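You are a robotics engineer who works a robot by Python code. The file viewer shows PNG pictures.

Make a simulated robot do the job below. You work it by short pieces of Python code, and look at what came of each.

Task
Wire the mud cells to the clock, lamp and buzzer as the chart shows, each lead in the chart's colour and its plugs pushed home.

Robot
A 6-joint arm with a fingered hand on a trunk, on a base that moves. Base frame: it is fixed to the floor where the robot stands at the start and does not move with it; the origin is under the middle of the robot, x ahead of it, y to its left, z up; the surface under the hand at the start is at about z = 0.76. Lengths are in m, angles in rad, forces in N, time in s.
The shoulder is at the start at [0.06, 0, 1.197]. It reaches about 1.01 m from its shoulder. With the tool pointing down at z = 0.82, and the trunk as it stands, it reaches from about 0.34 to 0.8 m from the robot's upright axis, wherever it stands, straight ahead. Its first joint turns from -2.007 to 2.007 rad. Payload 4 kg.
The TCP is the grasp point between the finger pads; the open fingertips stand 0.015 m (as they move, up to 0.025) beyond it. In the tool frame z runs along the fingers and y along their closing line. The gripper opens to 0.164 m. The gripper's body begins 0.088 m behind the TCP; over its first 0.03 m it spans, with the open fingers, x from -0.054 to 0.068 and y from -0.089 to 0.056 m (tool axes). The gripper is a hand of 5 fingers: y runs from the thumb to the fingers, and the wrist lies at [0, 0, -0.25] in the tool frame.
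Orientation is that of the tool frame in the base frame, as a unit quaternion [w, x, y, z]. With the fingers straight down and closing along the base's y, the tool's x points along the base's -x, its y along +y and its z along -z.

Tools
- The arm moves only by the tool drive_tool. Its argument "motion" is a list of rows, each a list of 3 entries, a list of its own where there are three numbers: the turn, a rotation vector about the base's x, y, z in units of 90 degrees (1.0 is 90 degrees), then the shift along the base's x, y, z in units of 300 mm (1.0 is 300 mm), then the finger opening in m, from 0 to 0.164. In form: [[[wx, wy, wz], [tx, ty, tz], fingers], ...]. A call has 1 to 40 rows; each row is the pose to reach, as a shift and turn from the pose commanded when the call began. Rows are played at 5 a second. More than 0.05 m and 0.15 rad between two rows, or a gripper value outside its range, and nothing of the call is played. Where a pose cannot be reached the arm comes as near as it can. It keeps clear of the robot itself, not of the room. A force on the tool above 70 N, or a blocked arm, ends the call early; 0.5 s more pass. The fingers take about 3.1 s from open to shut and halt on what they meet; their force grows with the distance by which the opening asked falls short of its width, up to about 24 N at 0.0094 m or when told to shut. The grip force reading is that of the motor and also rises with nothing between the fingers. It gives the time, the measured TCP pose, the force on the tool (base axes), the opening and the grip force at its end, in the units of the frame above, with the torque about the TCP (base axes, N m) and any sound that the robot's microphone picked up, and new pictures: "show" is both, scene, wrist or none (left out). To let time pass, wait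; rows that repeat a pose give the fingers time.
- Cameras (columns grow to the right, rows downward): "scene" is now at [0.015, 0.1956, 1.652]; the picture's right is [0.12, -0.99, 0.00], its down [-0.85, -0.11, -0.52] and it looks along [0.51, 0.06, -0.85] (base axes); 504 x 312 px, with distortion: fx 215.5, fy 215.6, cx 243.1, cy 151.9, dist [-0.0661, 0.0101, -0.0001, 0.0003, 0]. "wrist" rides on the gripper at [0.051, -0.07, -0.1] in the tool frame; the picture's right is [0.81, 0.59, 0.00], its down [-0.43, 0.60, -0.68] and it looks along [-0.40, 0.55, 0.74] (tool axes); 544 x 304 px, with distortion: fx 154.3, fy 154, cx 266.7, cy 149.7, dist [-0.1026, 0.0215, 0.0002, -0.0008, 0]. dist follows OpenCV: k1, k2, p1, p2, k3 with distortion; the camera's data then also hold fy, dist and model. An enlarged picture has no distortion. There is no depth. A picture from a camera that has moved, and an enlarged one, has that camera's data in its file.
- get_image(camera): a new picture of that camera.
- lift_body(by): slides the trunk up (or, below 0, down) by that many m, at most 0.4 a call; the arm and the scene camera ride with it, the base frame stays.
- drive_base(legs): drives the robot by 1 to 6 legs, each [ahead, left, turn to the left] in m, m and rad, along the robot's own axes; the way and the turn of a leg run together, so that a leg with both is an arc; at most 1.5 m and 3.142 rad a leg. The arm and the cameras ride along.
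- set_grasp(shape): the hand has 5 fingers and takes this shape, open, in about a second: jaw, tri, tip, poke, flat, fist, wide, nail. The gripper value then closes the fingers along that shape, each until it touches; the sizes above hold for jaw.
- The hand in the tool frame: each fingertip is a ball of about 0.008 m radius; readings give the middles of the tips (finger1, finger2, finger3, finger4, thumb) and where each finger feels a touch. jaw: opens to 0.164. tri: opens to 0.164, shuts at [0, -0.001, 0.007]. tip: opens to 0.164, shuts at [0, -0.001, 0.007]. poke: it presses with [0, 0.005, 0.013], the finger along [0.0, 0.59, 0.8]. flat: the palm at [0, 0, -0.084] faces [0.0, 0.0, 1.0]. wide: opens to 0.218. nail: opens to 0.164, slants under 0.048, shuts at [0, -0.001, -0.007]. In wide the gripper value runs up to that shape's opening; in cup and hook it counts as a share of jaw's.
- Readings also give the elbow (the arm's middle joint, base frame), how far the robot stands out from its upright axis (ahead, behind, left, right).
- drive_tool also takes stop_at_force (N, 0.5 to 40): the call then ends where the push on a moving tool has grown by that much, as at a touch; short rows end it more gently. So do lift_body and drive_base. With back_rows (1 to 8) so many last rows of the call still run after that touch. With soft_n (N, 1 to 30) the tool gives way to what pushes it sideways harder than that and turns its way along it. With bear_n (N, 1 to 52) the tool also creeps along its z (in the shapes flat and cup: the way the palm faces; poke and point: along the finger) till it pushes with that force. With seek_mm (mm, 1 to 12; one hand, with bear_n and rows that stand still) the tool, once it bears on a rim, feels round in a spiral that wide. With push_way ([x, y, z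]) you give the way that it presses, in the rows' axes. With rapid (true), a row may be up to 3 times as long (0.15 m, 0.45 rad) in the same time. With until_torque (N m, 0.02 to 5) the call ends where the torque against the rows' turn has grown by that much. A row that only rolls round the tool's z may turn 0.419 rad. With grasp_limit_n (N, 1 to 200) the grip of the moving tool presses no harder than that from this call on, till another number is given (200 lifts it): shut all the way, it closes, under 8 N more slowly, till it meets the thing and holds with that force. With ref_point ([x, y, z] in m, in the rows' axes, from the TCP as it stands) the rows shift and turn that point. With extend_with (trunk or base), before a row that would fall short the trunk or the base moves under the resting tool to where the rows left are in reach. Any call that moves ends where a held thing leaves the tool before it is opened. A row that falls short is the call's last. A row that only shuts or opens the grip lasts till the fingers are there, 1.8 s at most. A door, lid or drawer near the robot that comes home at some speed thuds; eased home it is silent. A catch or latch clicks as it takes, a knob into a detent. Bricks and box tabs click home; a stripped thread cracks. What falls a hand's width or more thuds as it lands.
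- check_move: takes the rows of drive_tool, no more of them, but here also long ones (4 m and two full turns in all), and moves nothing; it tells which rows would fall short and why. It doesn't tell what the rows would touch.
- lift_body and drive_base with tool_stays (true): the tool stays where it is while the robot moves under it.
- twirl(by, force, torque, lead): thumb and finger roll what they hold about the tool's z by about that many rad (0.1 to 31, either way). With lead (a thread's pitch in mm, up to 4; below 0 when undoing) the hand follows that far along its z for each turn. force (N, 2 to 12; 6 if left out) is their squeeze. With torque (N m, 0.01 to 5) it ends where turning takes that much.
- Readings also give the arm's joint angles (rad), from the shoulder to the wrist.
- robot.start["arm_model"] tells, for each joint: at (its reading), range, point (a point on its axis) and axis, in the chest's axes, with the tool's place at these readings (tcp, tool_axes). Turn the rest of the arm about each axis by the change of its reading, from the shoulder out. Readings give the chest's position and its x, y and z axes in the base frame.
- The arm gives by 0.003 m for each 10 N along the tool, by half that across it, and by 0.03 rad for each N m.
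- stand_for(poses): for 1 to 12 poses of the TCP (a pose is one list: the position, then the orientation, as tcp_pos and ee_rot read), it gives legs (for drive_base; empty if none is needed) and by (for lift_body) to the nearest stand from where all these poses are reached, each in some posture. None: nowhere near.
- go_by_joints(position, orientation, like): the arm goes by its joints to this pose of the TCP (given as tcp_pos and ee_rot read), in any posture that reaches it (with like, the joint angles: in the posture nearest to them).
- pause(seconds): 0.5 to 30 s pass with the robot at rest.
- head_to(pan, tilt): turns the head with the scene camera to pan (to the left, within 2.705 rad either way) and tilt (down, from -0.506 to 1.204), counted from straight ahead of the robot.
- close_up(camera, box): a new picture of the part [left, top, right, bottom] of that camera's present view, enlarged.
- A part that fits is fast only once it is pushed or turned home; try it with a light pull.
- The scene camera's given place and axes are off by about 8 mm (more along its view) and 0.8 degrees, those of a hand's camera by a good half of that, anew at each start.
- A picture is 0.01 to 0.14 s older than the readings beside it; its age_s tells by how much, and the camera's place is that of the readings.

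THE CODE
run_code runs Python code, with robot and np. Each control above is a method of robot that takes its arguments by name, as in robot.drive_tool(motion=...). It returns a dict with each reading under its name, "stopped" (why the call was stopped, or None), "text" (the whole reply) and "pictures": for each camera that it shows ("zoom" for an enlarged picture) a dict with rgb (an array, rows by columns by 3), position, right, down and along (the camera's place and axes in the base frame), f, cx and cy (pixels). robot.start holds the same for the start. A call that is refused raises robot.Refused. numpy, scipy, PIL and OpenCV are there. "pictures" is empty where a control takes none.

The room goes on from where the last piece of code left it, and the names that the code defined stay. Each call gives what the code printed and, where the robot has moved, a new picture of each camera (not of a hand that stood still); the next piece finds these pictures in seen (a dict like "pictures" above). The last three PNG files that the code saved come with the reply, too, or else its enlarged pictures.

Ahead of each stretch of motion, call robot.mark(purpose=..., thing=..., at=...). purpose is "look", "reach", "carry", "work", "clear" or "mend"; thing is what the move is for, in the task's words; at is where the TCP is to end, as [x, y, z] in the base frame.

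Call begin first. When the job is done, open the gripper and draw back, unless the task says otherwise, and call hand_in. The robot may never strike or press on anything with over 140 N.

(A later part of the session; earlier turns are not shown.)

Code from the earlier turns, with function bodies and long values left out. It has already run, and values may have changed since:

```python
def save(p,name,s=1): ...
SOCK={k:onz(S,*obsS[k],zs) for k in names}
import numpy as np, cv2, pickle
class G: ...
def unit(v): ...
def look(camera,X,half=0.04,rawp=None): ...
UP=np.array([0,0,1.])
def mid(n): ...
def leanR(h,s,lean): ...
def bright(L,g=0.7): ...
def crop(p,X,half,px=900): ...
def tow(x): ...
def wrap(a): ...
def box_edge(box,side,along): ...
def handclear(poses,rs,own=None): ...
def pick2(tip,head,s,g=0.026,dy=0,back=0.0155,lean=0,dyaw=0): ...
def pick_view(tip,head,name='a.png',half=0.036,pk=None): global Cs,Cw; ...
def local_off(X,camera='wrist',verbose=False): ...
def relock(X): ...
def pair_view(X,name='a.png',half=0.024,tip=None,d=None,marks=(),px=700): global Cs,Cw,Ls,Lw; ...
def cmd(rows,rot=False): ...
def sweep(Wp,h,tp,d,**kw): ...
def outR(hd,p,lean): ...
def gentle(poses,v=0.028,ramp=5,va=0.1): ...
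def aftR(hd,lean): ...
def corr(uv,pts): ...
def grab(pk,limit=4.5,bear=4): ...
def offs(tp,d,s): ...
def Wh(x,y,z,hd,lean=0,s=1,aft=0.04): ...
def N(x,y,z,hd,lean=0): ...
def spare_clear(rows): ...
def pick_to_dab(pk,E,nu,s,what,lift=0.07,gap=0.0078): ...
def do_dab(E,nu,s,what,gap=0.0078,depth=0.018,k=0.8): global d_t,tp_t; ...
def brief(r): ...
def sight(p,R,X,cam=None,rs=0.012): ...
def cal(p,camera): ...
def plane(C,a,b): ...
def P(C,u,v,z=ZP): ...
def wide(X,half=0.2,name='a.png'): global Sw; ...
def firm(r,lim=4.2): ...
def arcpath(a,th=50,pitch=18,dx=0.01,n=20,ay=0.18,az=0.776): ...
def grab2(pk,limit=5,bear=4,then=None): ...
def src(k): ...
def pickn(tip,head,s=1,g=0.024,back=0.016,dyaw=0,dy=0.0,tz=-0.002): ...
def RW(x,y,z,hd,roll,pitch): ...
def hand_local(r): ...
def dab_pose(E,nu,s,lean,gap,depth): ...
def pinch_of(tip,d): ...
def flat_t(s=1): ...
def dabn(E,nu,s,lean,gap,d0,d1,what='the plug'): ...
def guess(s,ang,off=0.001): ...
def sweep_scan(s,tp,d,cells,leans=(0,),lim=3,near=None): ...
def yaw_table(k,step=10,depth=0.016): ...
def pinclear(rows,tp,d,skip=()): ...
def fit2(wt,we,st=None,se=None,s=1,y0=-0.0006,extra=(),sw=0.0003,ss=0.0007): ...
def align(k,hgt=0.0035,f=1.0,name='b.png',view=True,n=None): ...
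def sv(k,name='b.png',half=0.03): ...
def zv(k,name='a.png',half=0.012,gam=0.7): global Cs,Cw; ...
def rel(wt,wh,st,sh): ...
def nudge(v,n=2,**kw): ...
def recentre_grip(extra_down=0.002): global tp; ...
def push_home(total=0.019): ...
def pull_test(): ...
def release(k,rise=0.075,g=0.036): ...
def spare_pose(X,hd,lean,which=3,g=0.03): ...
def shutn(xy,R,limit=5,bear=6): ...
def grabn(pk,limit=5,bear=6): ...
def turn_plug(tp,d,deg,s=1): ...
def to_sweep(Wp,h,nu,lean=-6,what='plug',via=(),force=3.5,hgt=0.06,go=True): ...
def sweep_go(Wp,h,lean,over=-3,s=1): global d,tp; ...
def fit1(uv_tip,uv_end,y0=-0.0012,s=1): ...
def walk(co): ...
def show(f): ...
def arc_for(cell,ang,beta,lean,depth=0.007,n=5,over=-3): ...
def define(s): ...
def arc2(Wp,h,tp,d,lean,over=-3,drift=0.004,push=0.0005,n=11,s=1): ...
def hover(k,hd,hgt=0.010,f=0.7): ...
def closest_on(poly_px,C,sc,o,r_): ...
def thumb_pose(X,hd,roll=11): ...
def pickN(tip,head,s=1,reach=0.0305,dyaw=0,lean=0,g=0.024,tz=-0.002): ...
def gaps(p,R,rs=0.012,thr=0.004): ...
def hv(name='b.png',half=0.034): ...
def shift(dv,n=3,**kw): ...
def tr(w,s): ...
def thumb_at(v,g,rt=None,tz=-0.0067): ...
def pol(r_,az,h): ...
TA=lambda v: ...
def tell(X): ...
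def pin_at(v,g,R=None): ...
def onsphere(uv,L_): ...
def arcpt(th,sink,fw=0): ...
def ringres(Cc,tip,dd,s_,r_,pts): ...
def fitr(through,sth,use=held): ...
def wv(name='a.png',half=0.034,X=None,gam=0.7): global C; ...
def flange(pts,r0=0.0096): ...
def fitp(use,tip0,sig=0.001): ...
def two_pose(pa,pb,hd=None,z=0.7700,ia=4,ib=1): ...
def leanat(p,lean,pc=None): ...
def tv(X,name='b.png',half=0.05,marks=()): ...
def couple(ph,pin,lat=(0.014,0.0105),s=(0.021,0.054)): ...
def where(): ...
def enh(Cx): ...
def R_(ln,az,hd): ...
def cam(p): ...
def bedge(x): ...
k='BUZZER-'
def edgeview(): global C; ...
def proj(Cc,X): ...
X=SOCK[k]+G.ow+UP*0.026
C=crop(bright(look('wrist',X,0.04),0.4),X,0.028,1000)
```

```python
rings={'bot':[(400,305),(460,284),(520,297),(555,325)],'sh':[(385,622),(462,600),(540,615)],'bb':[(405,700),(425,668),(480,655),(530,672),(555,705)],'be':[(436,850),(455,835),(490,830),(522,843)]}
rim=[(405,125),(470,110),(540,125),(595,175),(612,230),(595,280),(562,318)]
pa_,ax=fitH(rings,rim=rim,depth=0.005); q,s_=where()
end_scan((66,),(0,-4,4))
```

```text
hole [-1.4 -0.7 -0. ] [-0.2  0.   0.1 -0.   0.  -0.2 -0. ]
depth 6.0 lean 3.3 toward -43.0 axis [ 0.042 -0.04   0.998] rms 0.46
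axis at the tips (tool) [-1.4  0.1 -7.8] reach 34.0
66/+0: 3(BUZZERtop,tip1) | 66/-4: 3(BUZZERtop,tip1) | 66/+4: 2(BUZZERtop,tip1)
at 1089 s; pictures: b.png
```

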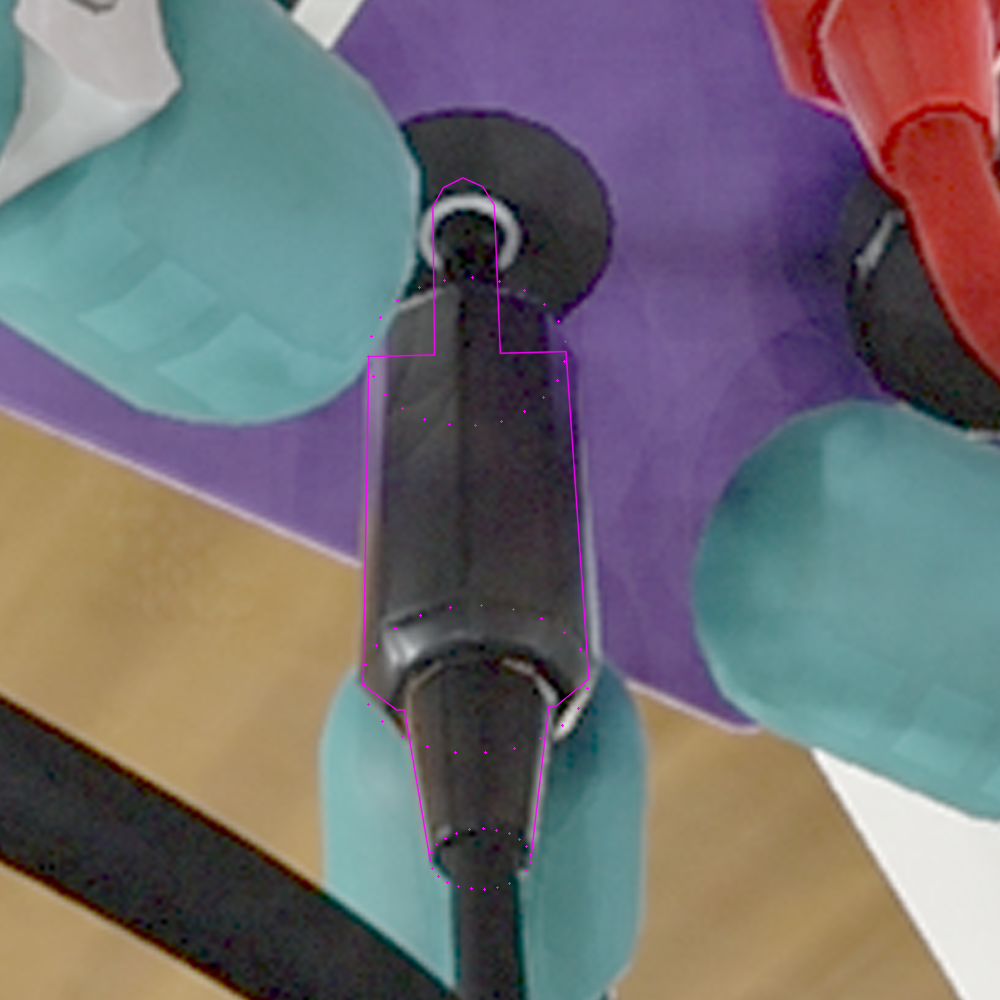

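```python
r=finish(rings,rim,lean=0,depth=0.005)
print(r and r.get('heard'))
pvb()
```

```text
hole [-1.4 -0.7 -0. ] [-0.2  0.   0.1 -0.   0.  -0.2 -0. ]
depth 6.0 lean 3.3 toward -43.0 axis [ 0.042 -0.04   0.998] rms 0.46
axis at the tips (tool) [-1.4  0.1 -7.8] reach 34.0
1091.3  tcp [0.6866, 0.0671, 0.8418] F [-0.4, 0.8, 0.3] gap 0.0064 6.3 touch [None, [0.0033, 0.0058, -0.0063], [-0.0025, 0.0053, -0.008], None, [0.0001, -0.0063, -0.0061]]  j [-0.12, 0.7, 1.47, 0.0, 0.96, 0.53]
    off target mm [-1.4 -0.1 -1.5] deg [ 0.09 -0.35  0.17]
   to the axis [-1.1  1.2  0. ]
1092.5  tcp [0.6875, 0.0682, 0.8397] F [0.0, -0.5, 3.0] gap 0.0068 8.2 touch [None, [0.0036, 0.0064, -0.0071], [-0.0035, 0.0061, -0.0081], None, [0.0001, -0.0063, -0.0059]]  j [-0.12, 0.7, 1.47, 0.0, 0.96, 0.53]
    off target mm [ 0.6 -0.2 -0.6] deg [ 0.09 -0.35  0.17]
    True [[0.0079, 0.0104, -0.0069], [-0.0071, 0.0086, -0.0076], [0.0, -0.0107, -0.0068]]
1094.5  tcp [0.6874, 0.0679, 0.8292] F [-1.7, 0.9, 11.5] gap 0.0068 19.8 touch [None, [0.0039, 0.0063, -0.0045], [-0.002, 0.0054, -0.0045], None, [0.0002, -0.0058, -0.0043]] HEARD snap j [-0.12, 0.72, 1.47, 0.0, 0.94, 0.53]
    off target mm [ 0.5 -0.5  3.5] deg [ 0.06 -0.51  0.08]
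   tips over the socket [ 3.6 15.2 16.3  2.7 14.9] None
snap
at 1095 s; pictures: scene, wrist, b.png, a.png
```

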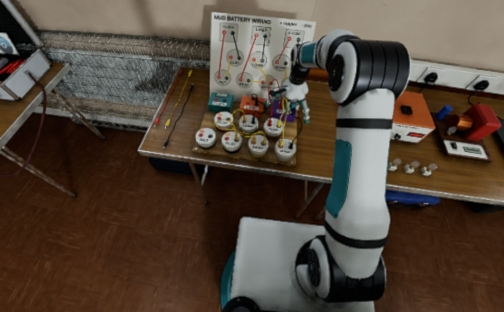

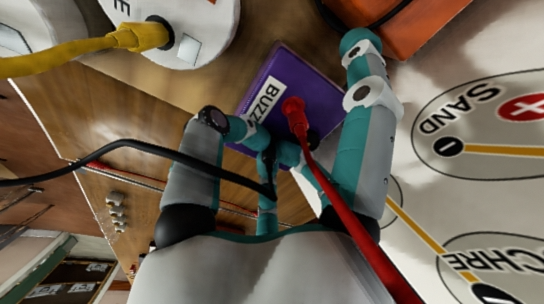

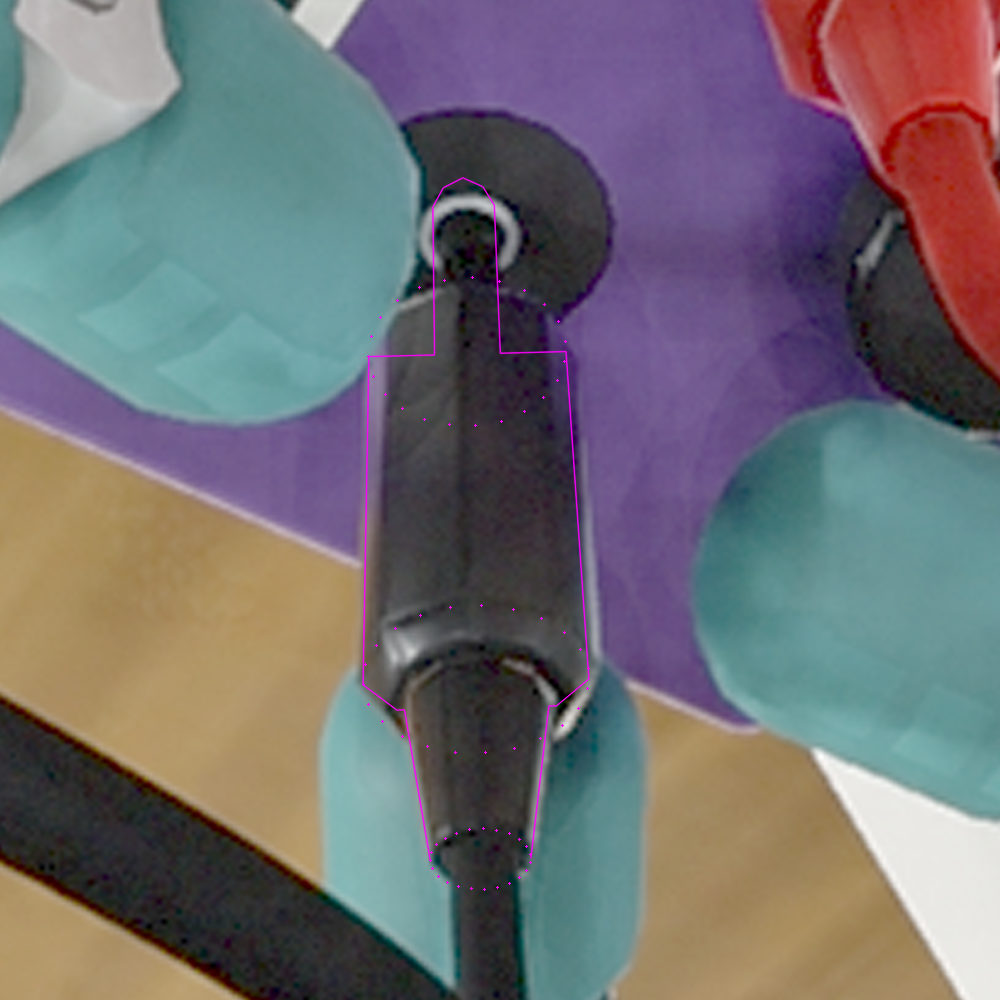

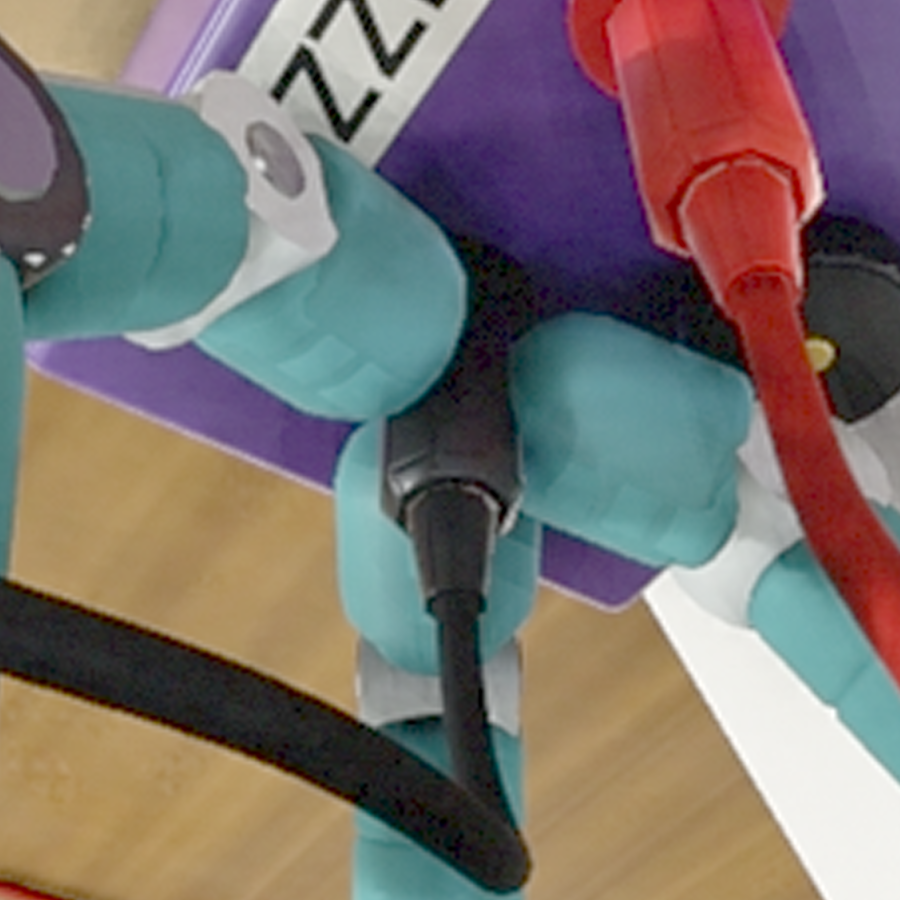

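```python
f=pull3(want=1.1)
r=reseat(0.008)
wide((0.63,0.08,0.90),0.15,'a.png')
X=tow(np.array((0,-0.01,-0.03)))
Cc=crop(bright(look('wrist',X,0.12),0.6),X,0.12,1000);save(Cc['rgb'],'b.png')
```

```text
pull (up, Fz, rose) [(4.6, 2.5, -0.9), (6.6, 0.5, -1.1), (7.6, 0.1, 0.0), (8.6, -1.4, 1.5)] None
   reseat [-3.38, 1.1, 7.48] None
at 1099 s; pictures: scene, wrist, a.png, b.png
```

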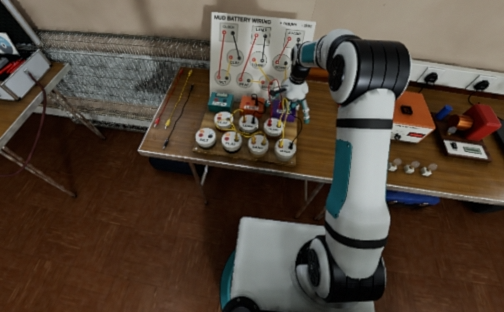

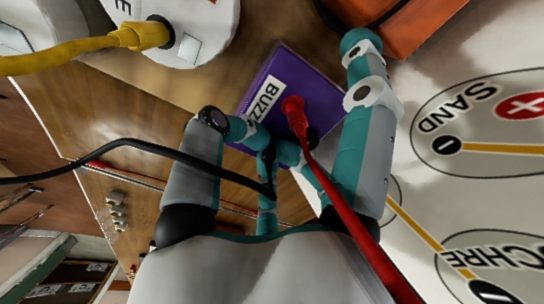

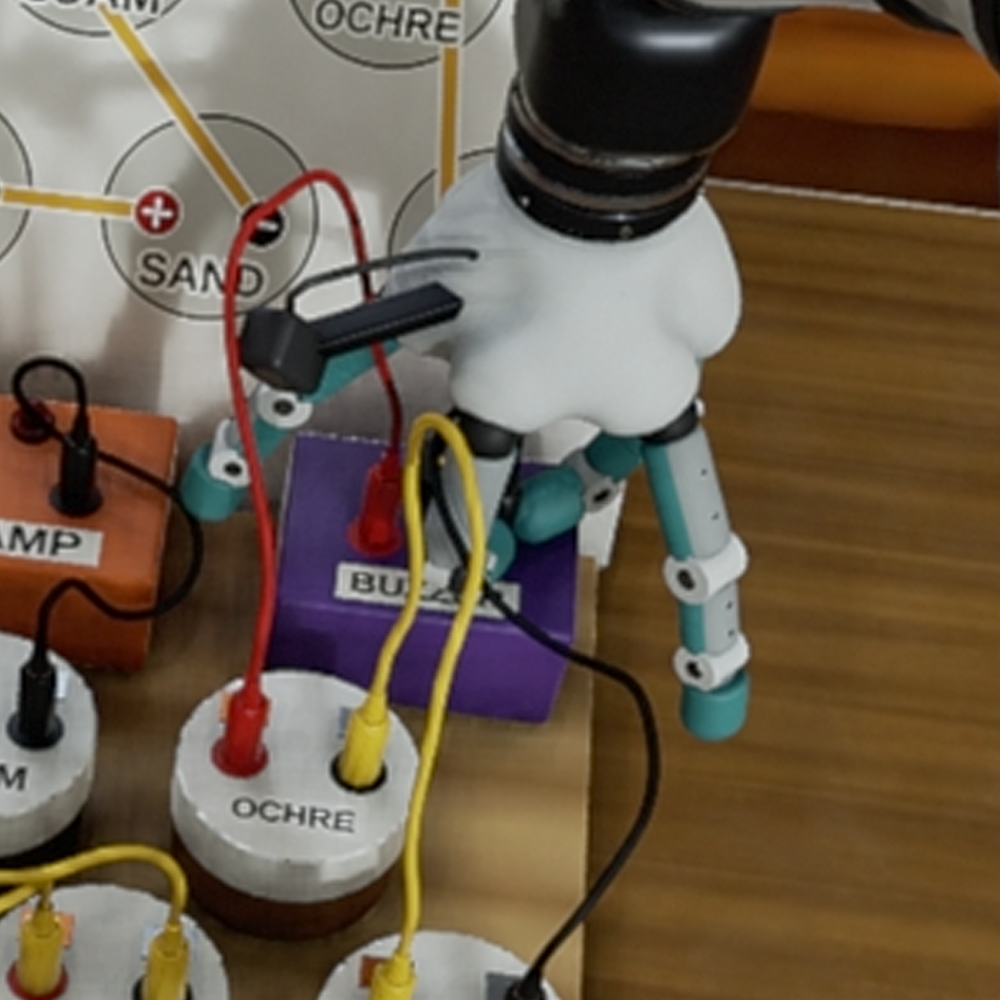

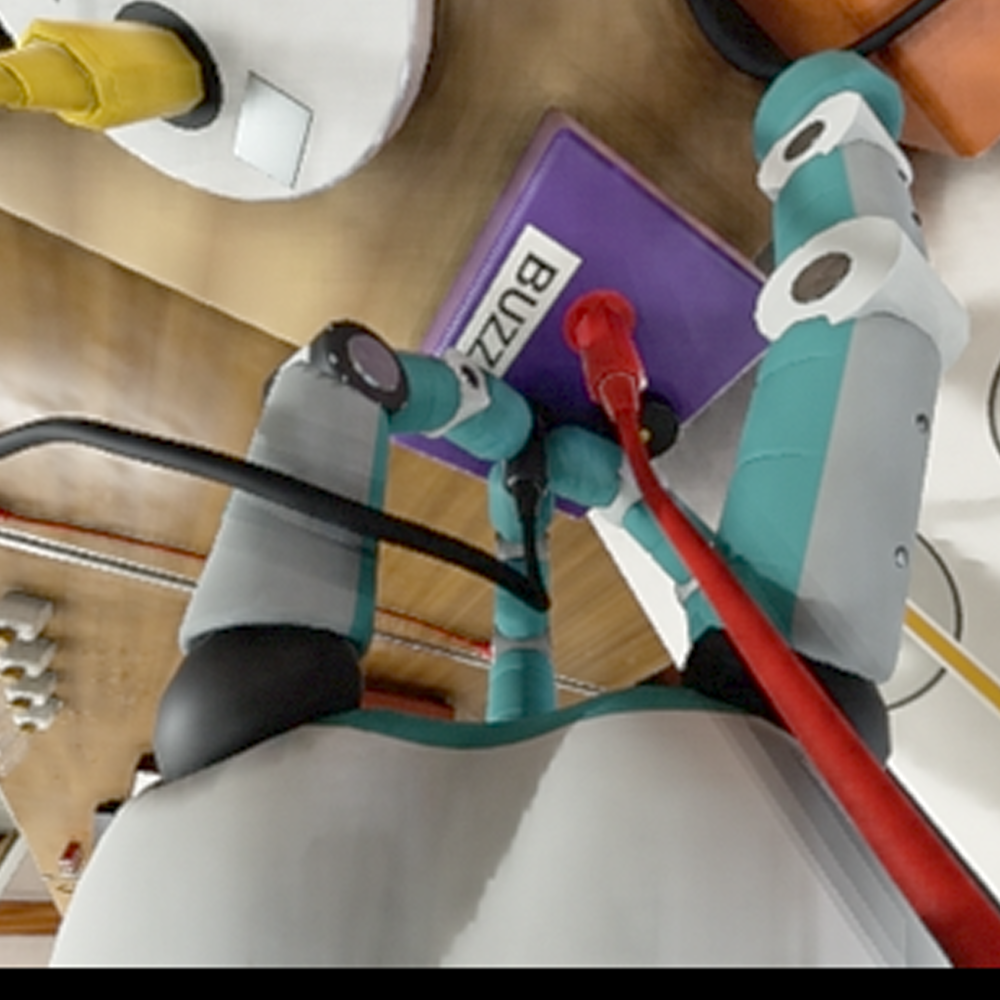

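```python
define('''
def leave(steps,g=0.03,stop=2.0,hd=None):
    """opens on the seated plug and draws back along the given offsets (dx,dy,dz[,heading])"""
    a=cur();F=max(0,G.r['force'][2]);a=(a[0]+UP*F*0.0004,a[1],0.0);h0=headof(G.R)
    W=[(a[0],a[1],g)]+[(a[0]+np.array(s__[:3],float),downR(s__[3] if len(s__)>3 else h0),g) for s__ in steps]
    rows=resample(smooth(W),vl=0.012,va=0.08)
    G.spare='out';print('   ',worst(rows[2:],rs=g/2+0.008)[:3]);G.spare='now'
    robot.mark(purpose='clear',thing='plug in '+k.replace('-','−'),at=[float(v) for v in W[-1][0]])
    play([a,(a[0],a[1],g)],grasp_limit_n=200,quiet=True)
    r=play(rows,stop_at_force=stop)
    if k not in G.done: G.done.append(k)
    return r
''')
r=leave([(0.0,-0.014,0.008),(0.004,-0.036,0.018),(0.012,-0.068,0.042),(0.012,-0.11,0.075)])
wide((0.60,0.0,0.86),0.2,'a.png')
```

```text
[(13.1, 'plug BUZZER+', 'spare0', 4), (21.2, 'BUZZER', 'tip1', 0), (24.0, 'BUZZERtop', 'tip1', 0)]
1107.1  tcp [0.699, -0.0424, 0.9032] F [-0.1, 0.5, -0.2] gap 0.0303 0.1 touch None  j [0.06, 0.65, 1.4, 0.0, 1.09, 0.35]
    off target mm [ 0.1 -0.8 -1.1] deg [ 0.03 -0.25 -0.16]
at 1107 s; pictures: scene, wrist, a.png
```

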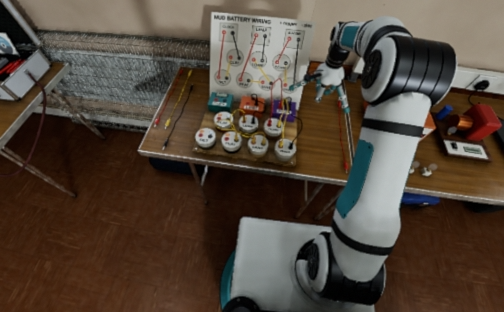

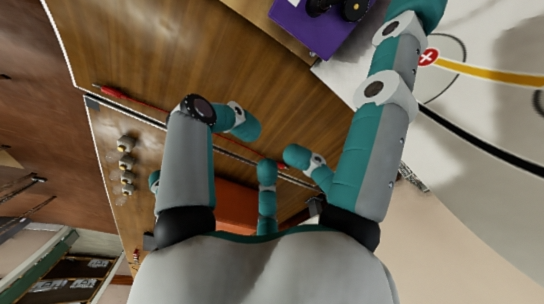

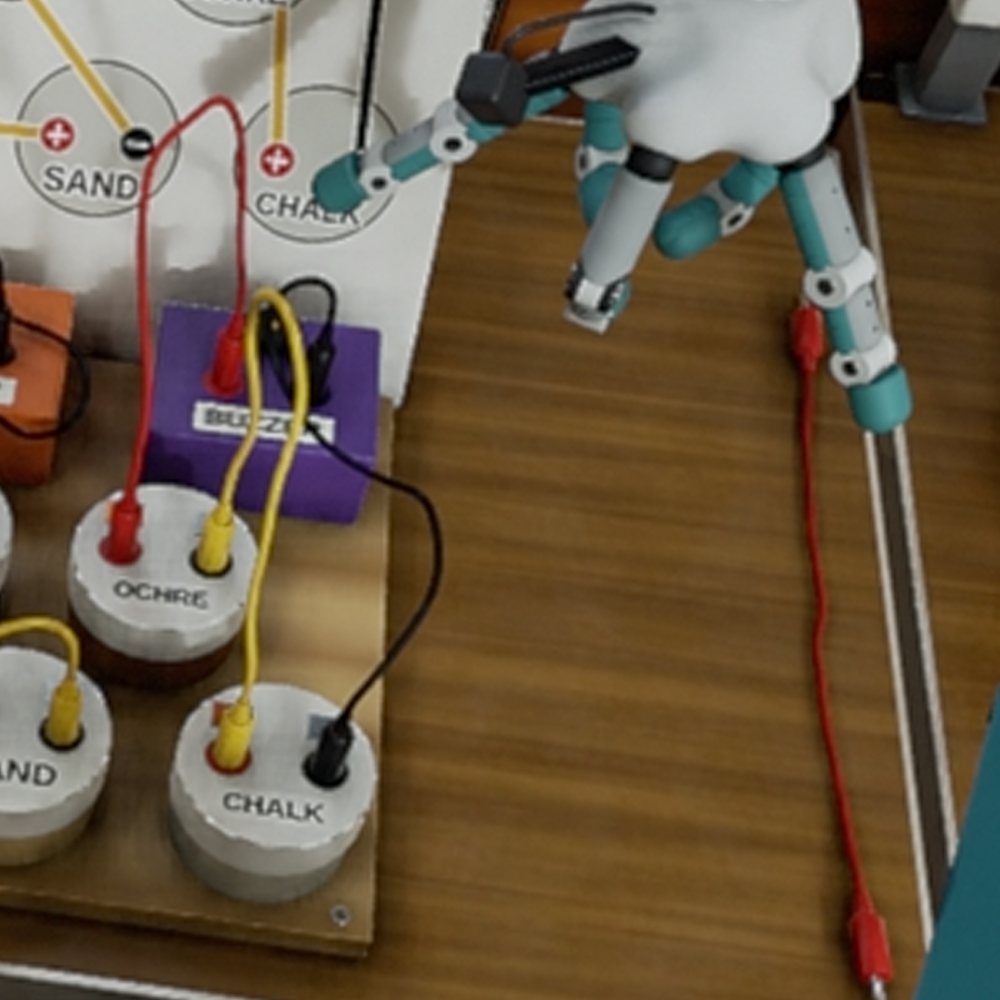

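```python
wide((0.58,0.30,0.83),0.17,'a.png'); Sa=Sw
wide((0.62,0.52,0.77),0.27,'b.png'); Sb=Sw
wide((0.52,-0.15,0.77),0.12,'c.png'); Sc=Sw
```

```text
at 1107 s; pictures: a.png, b.png, c.png
```

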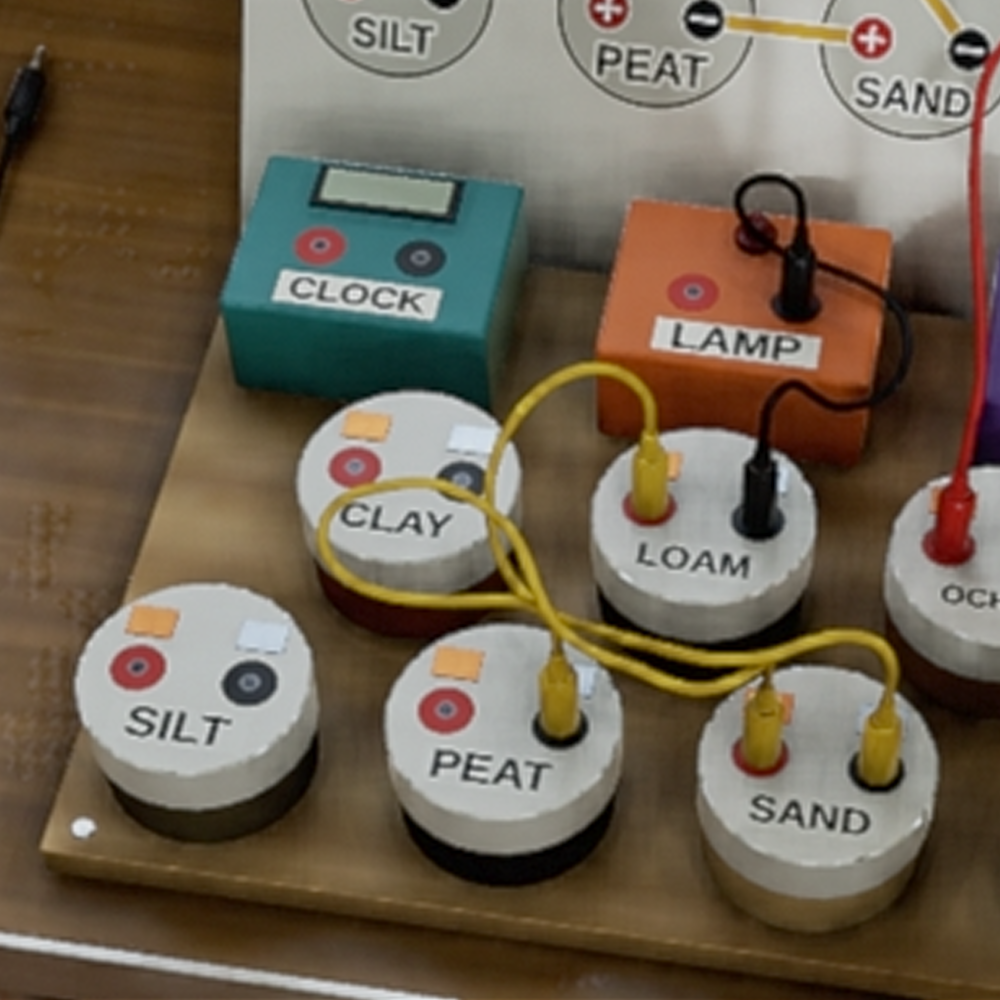

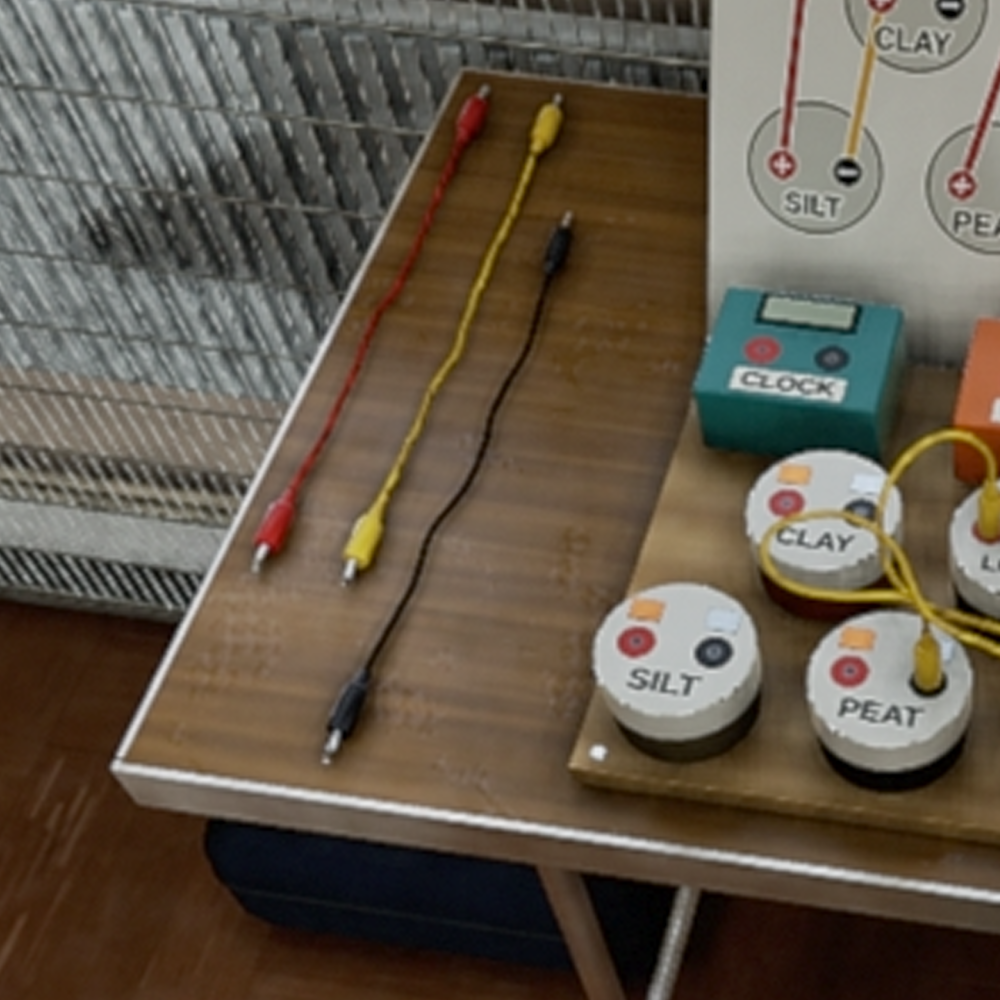

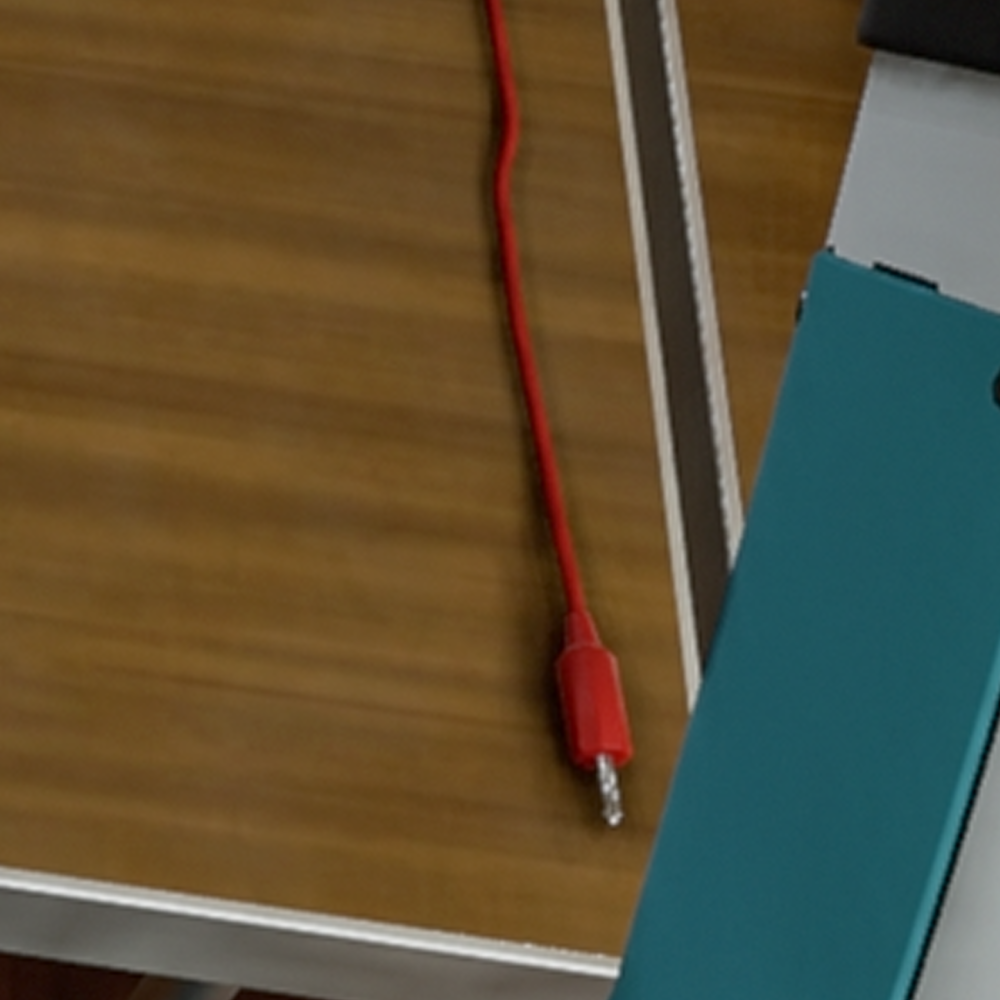

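```python
print(G.done)
camL=np.array((0.03,0.39,1.50))
G.spare='now'
_tips=G.tips.copy()
G.tips=np.array([[0.1,-0.032,0.0],[0.008,0.011,-0.008],[-0.008,0.011,-0.008],[-0.101,-0.033,0.0],[0,-0.0135,-0.008]])
for kk_ in ('PEAT+','LAMP+'):
    for s__ in (1,-1):
        for ln,an in ((20,42),(30,33)):
            print('lean',ln,end=' ')
            hole_scan2(kk_,s__,hps=range(-180,180,8),ang=an,lean=ln,cam=camL,need=1)
G.tips=_tips
```

```text
['LOAM-', 'LAMP-', 'PEAT-', 'SAND+', 'SAND-', 'LOAM+', 'OCHRE+', 'BUZZER+', 'OCHRE-', 'CHALK+', 'CHALK-', 'BUZZER-']
lean 20 PEAT+ s 1 | -156: 1(pPEAT-) end 0(pPEAT-,+3) see 0 | -148: 6(pPEAT-) end 0(CLAY,+3) see -2 | -140: 10(pPEAT-) end 0(CLAY,+3) see -8 | -132: 1(SAND) end 0(CLAY,+3) see -5 | -84: 7(LOAM) end 0(SILT,+3) see -7 | 116: 3(pPEAT-) end 0(SAND,+3) see 7 | 124: 1(pPEAT-) end 2(SAND,+3) see -5
lean 30 PEAT+ s 1 | -156: 1(pPEAT-) end 0(pPEAT-,+3) see -12 | -148: 6(pPEAT-) end 0(CLAY,+3) see -7 | -140: 7(PEAT) end 0(CLAY,+3) see -4 | -132: 2(SAND) end 0(CLAY,+3) see 2 | -92: 2(SAND) end -3(SAND,+5) see -7 | -84: 7(LOAM) end 0(SILT,+3) see -8 | 116: 4(pSAND+) end 0(SAND,+3) see 0 | 124: 2(pPEAT-) end 2(SAND,+3) see -5
lean 20 PEAT+ s -1 | -116: 4(pPEAT-) end 0(SILT,+3) see 2 | -108: 8(pPEAT-) end 0(SILT,+3) see -4 | -100: 12(SAND) end 0(SILT,+3) see -9 | -52: 2(SAND) end 4(SAND,+0) see -7 | -44: 6(LOAM) end 2(LOAM,+0) see -7
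lean 30 PEAT+ s -1 | -116: 4(pPEAT-) end 0(SILT,+3) see -7 | -108: 8(pPEAT-) end 0(SILT,+3) see -8 | -100: 9(PEAT) end 0(SILT,+3) see -2 | -92: 2(SAND) end -4(SILT,+0) see 0 | -52: 2(SAND) end 4(SAND,+0) see -8 | -44: 7(LOAM) end 2(LOAM,+0) see -7
lean 20 LAMP+ s 1 | -116: 1(LAMP) end -4(LAMPtop,+0) see -7 | -68: 4(pLAMP-) end 0(CLOCK,+3) see -2
lean 30 LAMP+ s 1 | -68: 3(LAMP) end 0(CLOCK,+3) see -2 | 108: 1(CLAY) end -2(LAMPtop,+3) see 13
lean 20 LAMP+ s -1 | -68: 1(LAMP) end -2(LAMPtop,+3) see -5 | 52: 1(chart) end -4(LAMPtop,+0) see -1 | 60: 4(pLAMP-) end -4(LAMPtop,+0) see -2 | 68: 5(pLAMP-) end -4(LAMPtop,+0) see -4
lean 30 LAMP+ s -1 | 60: 2(chart) end -4(LAMPtop,+0) see -4 | 68: 5(CLOCK) end -4(LAMPtop,+0) see -4
at 1107 s; pictures: none, as the robot has not moved
```

```python
for nm,pxs in (('LAMP',((632,200),(891,232),(870,385),(596,345))),('CLOCK',((269,156),(524,186),(486,338),(220,297)))):
    Q=np.array([P(Sa,*px,z=0.8195)-G.os+G.ow for px in pxs]); print(nm,Q[:,:2].round(4).tolist(),(Q.mean(0)-mid(nm)).round(4))
print('holes',[(P(Sa,*px,z=0.821)-SOCK[n_]).round(4).tolist() for px,n_ in (((693,292),'LAMP+'),((320,245),'CLOCK+'),((420,259),'CLOCK-'),((446,711),'PEAT+'))])
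wide((0.705,0.232,0.83),0.05,'a.png')
for z_ in (0.825,0.83,0.835): print(z_,(P(Sa,754,233,z=z_)-mid('LAMP')).round(4))
print('chart foot',[P(Sa,*px,z=0.7735).round(3).tolist() for px in ((530,268),(600,275),(900,312),(965,318))])
```

```text
LAMP [[0.7397, 0.2755], [0.7357, 0.1778], [0.6589, 0.1798], [0.6653, 0.2792]] [ 0.0069  0.0003 -0.0015]
CLOCK [[0.745, 0.4152], [0.7417, 0.3168], [0.6635, 0.319], [0.6709, 0.4183]] [ 0.0069  0.0003 -0.0015]
holes [[-0.0004, -0.0001, -0.0], [-0.0001, -0.0001, -0.0], [-0.0008, -0.0, -0.0], [-0.001, -0.0002, -0.0]]
0.825 [ 0.0289 -0.0006  0.004 ]
0.83 [ 0.0238 -0.0009  0.009 ]
0.835 [ 0.0187 -0.0012  0.014 ]
chart foot [[0.744, 0.316, 0.774], [0.744, 0.288, 0.773], [0.74, 0.17, 0.774], [0.74, 0.144, 0.774]]
at 1107 s; pictures: a.png
```

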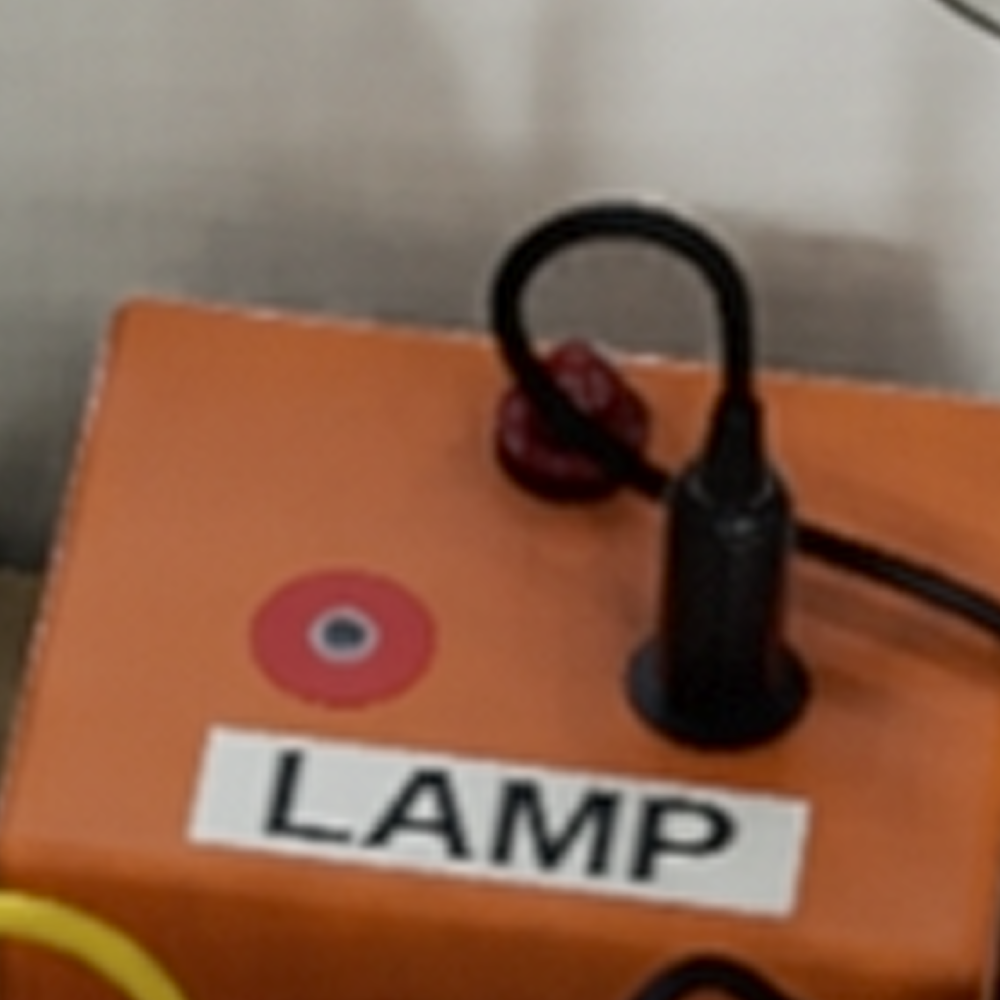

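```python
for z_ in (0.8195,0.824,0.828,0.832,0.836):
    print(z_,(P(Sw,575,340,z=z_)-mid('LAMP')).round(4)[:2],(P(Sw,570,503,z=z_)-mid('LAMP')).round(4)[:2])
define('''
def cylsdf(Cq,c,r_,top):
    a_=np.linalg.norm((Cq-c)[:,:2],axis=1)-r_;b_=Cq[:,2]-top
    return np.hypot(np.maximum(a_,0),np.maximum(b_,0))+np.minimum(np.maximum(a_,b_),0)
def sdf_all(Cq):
    D=_sdf0(Cq)
    for n_ in ('BUZZER','LAMP','CLOCK'):
        D[n_]=boxsdf(Cq,mid(n_)+np.array((0.0062,0.0003,0)),0.0385,0.0495,0.8197)
    c=mid('LAMP')+np.array((0.029,-0.001,0))
    D['LAMPtop']=np.minimum(cylsdf(Cq,c,0.008,0.825),cylsdf(Cq,c,0.0035,0.8325))
    return D
''')
k='LAMP+'
G.spare='hard'
pc=np.array([0,-0.001,G.tz]);o=[]
for h_ in range(-180,180,6):
    best=None
    for ln in (0,3,-3,6,-6):
        R_=leanR(h_,1,ln); w=handclear([(SOCK[k]+UP*0.016-R_.apply(pc),R_,0)],0.012,None)
        if best is None or w[0]>best[0]+0.5: best=w+(ln,)
    if best[0]>-1: o.append('%d: %.0f %s/%s ln%d'%(h_,best[0],best[1],best[2],best[3]))
print(' | '.join(o))
G.tips=np.array([[0.1,-0.032,0.0],[0.008,0.011,-0.008],[-0.008,0.011,-0.008],[-0.101,-0.033,0.0],[0,-0.0135,-0.008]])
define('''
def entry_scan(kk,s,hps,ang,lean,L=0.033,cam_=None,need=1.0):
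    H=SOCK[kk];pc=np.array([0,-0.001,G.tz]);o=[]
    for hp in hps:
        R=leanR(hp,s,lean);P_=[]
        for th,dz in ((ang+lean,-0.002),(83,-0.0046),(89,-0.010)):
            th=np.radians(th);P_.append((H+UP*dz+L*(-np.cos(th)*hvec(hp)+np.sin(th)*UP)-R.apply(pc),R,0))
        G.spare='now';w=handclear([P_[0],P_[2]],0.012,None)
        G.spare='out';w2=handclear([P_[1]],0.012,None);G.spare='now'
        if w2[0]<w[0]: w=w2
        if w[0]>=need:
            o.append('%d: %.0f(%s/%s) see %d'%(hp,w[0],w[1].replace('plug ','p'),w[2],sight(P_[0][0]+UP*0.004,R,H+UP*0.003,cam=cam_)[0]))
    print(kk,'s',s,'lean',lean,'ang',ang,'|',' | '.join(o))
''')
for s__ in (1,-1):
    for ln,an in ((15,45),(22,40),(30,33)):
        entry_scan('LAMP+',s__,range(-180,180,5),an,ln,cam_=camL)
G.tips=_tips; G.spare='now'
```

```text
0.8195 [ 0.0462 -0.0004] [ 0.0231 -0.0022]
0.824 [ 0.0415 -0.0007] [ 0.0186 -0.0025]
0.828 [ 0.0373 -0.0009] [ 0.0145 -0.0027]
0.832 [ 0.0332 -0.0011] [ 0.0105 -0.0029]
0.836 [ 0.029  -0.0014] [ 0.0064 -0.0031]
-132: 1 chart/spare3 ln3 | -126: 1 LAMPtop/fin4 ln0 | -120: 1 LAMPtop/fin4 ln0 | -114: 2 LAMPtop/fin4 ln0 | -108: 3 LAMPtop/fin4 ln3 | -102: 5 LAMPtop/fin4 ln6 | -96: 6 CLOCK/spare3 ln6 | -90: 6 CLOCK/spare3 ln6 | -84: 6 LAMP/spare0 ln6 | -78: 2 LAMP/spare0 ln6 | -72: 4 LAMP/spare0 ln6 | -66: 2 CLOCK/spare3 ln3 | 60: 1 plug LAMP-/fin2 ln-3 | 66: 4 LAMPtop/fin2 ln-6 | 72: 2 CLOCK/spare0 ln-3 | 78: 1 LAMPtop/fin2 ln-3 | 84: -0 LAMPtop/fin2 ln-3 | 90: -0 LAMPtop/fin2 ln-3 | 96: 1 LAMPtop/fin2 ln0 | 102: 4 LAMPtop/fin2 ln6 | 108: 2 CLAY/spare0 ln-3 | 114: 4 LAMPtop/fin2 ln-6 | 120: 5 CLAY/spare0 ln-6 | 126: 5 CLAY/spare0 ln-6 | 132: 6 CLAY/spare0 ln-6 | 138: 4 CLAY/spare0 ln6 | 144: 4 plug LAMP-/fin4 ln-6 | 150: 0 LOAM/spare0 ln-3
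LAMP+ s 1 lean 15 ang 45 | -70: 3(LAMP/spare0) see -1
LAMP+ s 1 lean 22 ang 40 | 
LAMP+ s 1 lean 30 ang 33 | 
LAMP+ s -1 lean 15 ang 45 | -115: 2(OCHRE/spare3) see 11 | -110: 3(OCHRE/spare3) see 6 | -105: 4(LAMPtop/fin2) see 2 | 65: 3(pLAMP-/tip4) see -3 | 70: 3(CLOCK/spare3) see -4
LAMP+ s -1 lean 22 ang 40 | -115: 4(pLAMP-/fin2) see 6 | -110: 4(LAMPtop/fin2) see 2 | -105: 2(LAMPtop/fin2) see -3 | 70: 2(CLOCK/spare3) see -4
LAMP+ s -1 lean 30 ang 33 | -115: 3(LAMPtop/fin2) see 1 | -110: 2(LAMPtop/fin2) see -3
at 1107 s; pictures: none, as the robot has not moved
```

```python
define('''
def sdf_all(Cq):
    D=_sdf0(Cq)
    for n_ in ('BUZZER','LAMP','CLOCK'):
        D[n_]=boxsdf(Cq,mid(n_)+np.array((0.0062,0.0003,0)),0.0385,0.0495,0.8197)
    c=mid('LAMP')+np.array((0.031,-0.0015,0))
    D['LAMPtop']=np.minimum(cylsdf(Cq,c,0.008,0.8245),cylsdf(Cq,c,0.0035,0.834))
    return D
def entry_ok(kk,s,hp,ang,lean,L=0.033):
    H=SOCK[kk];pc=np.array([0,-0.001,G.tz]);R=leanR(hp,s,lean);P_=[]
    for th,dz in ((ang+lean,-0.002),(83,-0.0046),(89,-0.008)):
        th=np.radians(th);P_.append((H+UP*dz+L*(-np.cos(th)*hvec(hp)+np.sin(th)*UP)-R.apply(pc),R,0))
    G.spare='in';w=handclear([P_[0],P_[2]],0.012,None)
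    G.spare='out';w2=handclear([P_[1]],0.012,None);G.spare='now'
    return w2 if w2[0]<w[0] else w
def end_ok(kk,h):
    G.spare='hard';pc=np.array([0,-0.001,G.tz]);best=None
    for ln in (0,3,-3,6,-6):
        R_=leanR(h,1,ln);w=handclear([(SOCK[kk]+UP*0.016-R_.apply(pc),R_,0)],0.012,None)
        if best is None or w[0]>best[0]+0.5: best=w+(ln,)
    G.spare='now';return best
def runs(xs):
    o=[];cur_=[]
    for h,v in xs:
        if v is not None: cur_.append((h,v))
        elif cur_: o.append(cur_);cur_=[]
    if cur_: o.append(cur_)
    return ' '.join('%d..%d(%.0f@%d)'%(c_[0][0],c_[-1][0],max(v for h,v in c_),max(c_,key=lambda t:t[1])[0]) for c_ in o)
def survey(kk,need=1.5):
    for s in (1,-1):
        for ln,an in ((18,42),(28,35)):
            xs=[]
            for hp in range(-180,180,5):
                w=entry_ok(kk,s,hp,an,ln);xs.append((hp,w[0] if w[0]>=need else None))
            print('  ',kk,'s',s,'lean',ln,runs(xs))
    xs=[]
    for h in range(-180,180,6):
        w=end_ok(kk,h);xs.append((h,w[0] if w[0]>=0 else None))
    print('  ',kk,'end (hand)',runs(xs))
''')
_done=list(G.done)
for kk_ in ('PEAT+','LAMP+','CLAY-','CLOCK-','CLAY+','SILT-','CLOCK+','SILT+'):
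    survey(kk_); G.done.append(kk_)
G.done=_done
```

```text
PEAT+ s 1 lean 18 -150..-135(8@-140) -85..-85(6@-85) 115..115(2@115)
   PEAT+ s 1 lean 28 -145..-140(6@-140) -85..-85(5@-85) 105..120(5@110)
   PEAT+ s -1 lean 18 -115..-100(10@-105) -45..-45(3@-45)
   PEAT+ s -1 lean 28 -115..-100(9@-105) -45..-45(3@-45) 70..70(3@70)
   PEAT+ end (hand) -156..-132(5@-144) -84..-84(5@-84) -12..6(5@0) 60..84(5@72) 114..150(8@132)
   LAMP+ s 1 lean 18 
   LAMP+ s 1 lean 28 
   LAMP+ s -1 lean 18 -115..-105(4@-110)
   LAMP+ s -1 lean 28 -115..-110(3@-110)
   LAMP+ end (hand) -132..-132(0@-132) -114..-66(6@-96) 60..78(4@66) 102..150(6@132)
   CLAY- s 1 lean 18 55..95(11@90)
   CLAY- s 1 lean 28 35..95(7@40)
   CLAY- s -1 lean 18 -175..-175(2@-175) -110..-110(4@-110) 80..120(10@90)
   CLAY- s -1 lean 28 -110..-110(3@-110) 5..10(4@10) 75..135(8@80)
   CLAY- end (hand) -174..-168(0@-168) -150..-144(4@-144) -102..-48(7@-72) -24..-24(3@-24) 6..6(0@6) 48..96(7@66) 138..150(4@144)
   CLOCK- s 1 lean 18 -70..-70(2@-70) 120..135(16@125)
   CLOCK- s 1 lean 28 -160..-150(5@-155) 105..135(10@115)
   CLOCK- s -1 lean 18 -120..-105(5@-105)
   CLOCK- s -1 lean 28 -120..-105(9@-115) 150..175(4@170)
   CLOCK- end (hand) -126..-120(4@-120) -96..-48(9@-66) 18..30(5@24) 42..96(9@60) 114..156(6@120)
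   CLAY+ s 1 lean 18 -140..-135(2@-135) -85..-80(6@-85) 85..95(4@90)
   CLAY+ s 1 lean 28 -140..-140(2@-140) -85..-80(7@-85) 80..105(7@95)
   CLAY+ s -1 lean 18 -100..-100(6@-100) -45..-40(8@-45) 80..90(4@85)
   CLAY+ s -1 lean 28 -100..-100(4@-100) -45..-40(6@-45) 70..95(7@80)
   CLAY+ end (hand) -138..-132(5@-138) -102..-66(8@-84) 60..96(7@78) 126..144(5@132)
   SILT- s 1 lean 18 -160..-155(8@-155) -75..-75(5@-75) -10..95(14@0) 115..155(14@125)
   SILT- s 1 lean 28 -155..-155(2@-155) -75..-75(3@-75) -5..170(12@120)
   SILT- s -1 lean 18 -180..-165(12@-180) -125..-110(11@-115) 35..60(14@40) 80..120(10@90) 165..175(14@170)
   SILT- s -1 lean 28 -180..-165(13@-180) -115..-110(6@-115) 35..175(13@170)
   SILT- end (hand) -162..-120(8@-150) -102..-54(8@-72) -18..18(8@-6) 42..96(8@54) 114..162(7@144)
   CLOCK+ s 1 lean 18 85..115(6@95)
   CLOCK+ s 1 lean 28 80..120(7@95)
   CLOCK+ s -1 lean 18 -105..-105(3@-105) 60..90(6@80)
   CLOCK+ s -1 lean 28 65..95(8@80)
   CLOCK+ end (hand) -132..-66(9@-96) 60..150(9@78)
   SILT+ s 1 lean 18 -150..-135(8@-140) -85..-85(6@-85) 85..95(4@90) 115..115(2@115)
   SILT+ s 1 lean 28 -145..-140(6@-140) -85..-85(5@-85) 80..120(7@95)
   SILT+ s -1 lean 18 -115..-100(10@-105) -45..-45(3@-45) 60..60(2@60) 80..90(4@85)
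   SILT+ s -1 lean 28 -115..-100(9@-105) -45..-45(3@-45) 55..95(7@80)
   SILT+ end (hand) -156..-120(8@-138) -102..-66(8@-84) -12..6(4@0) 60..96(8@72) 114..150(8@132)
at 1107 s; pictures: none, as the robot has not moved
```

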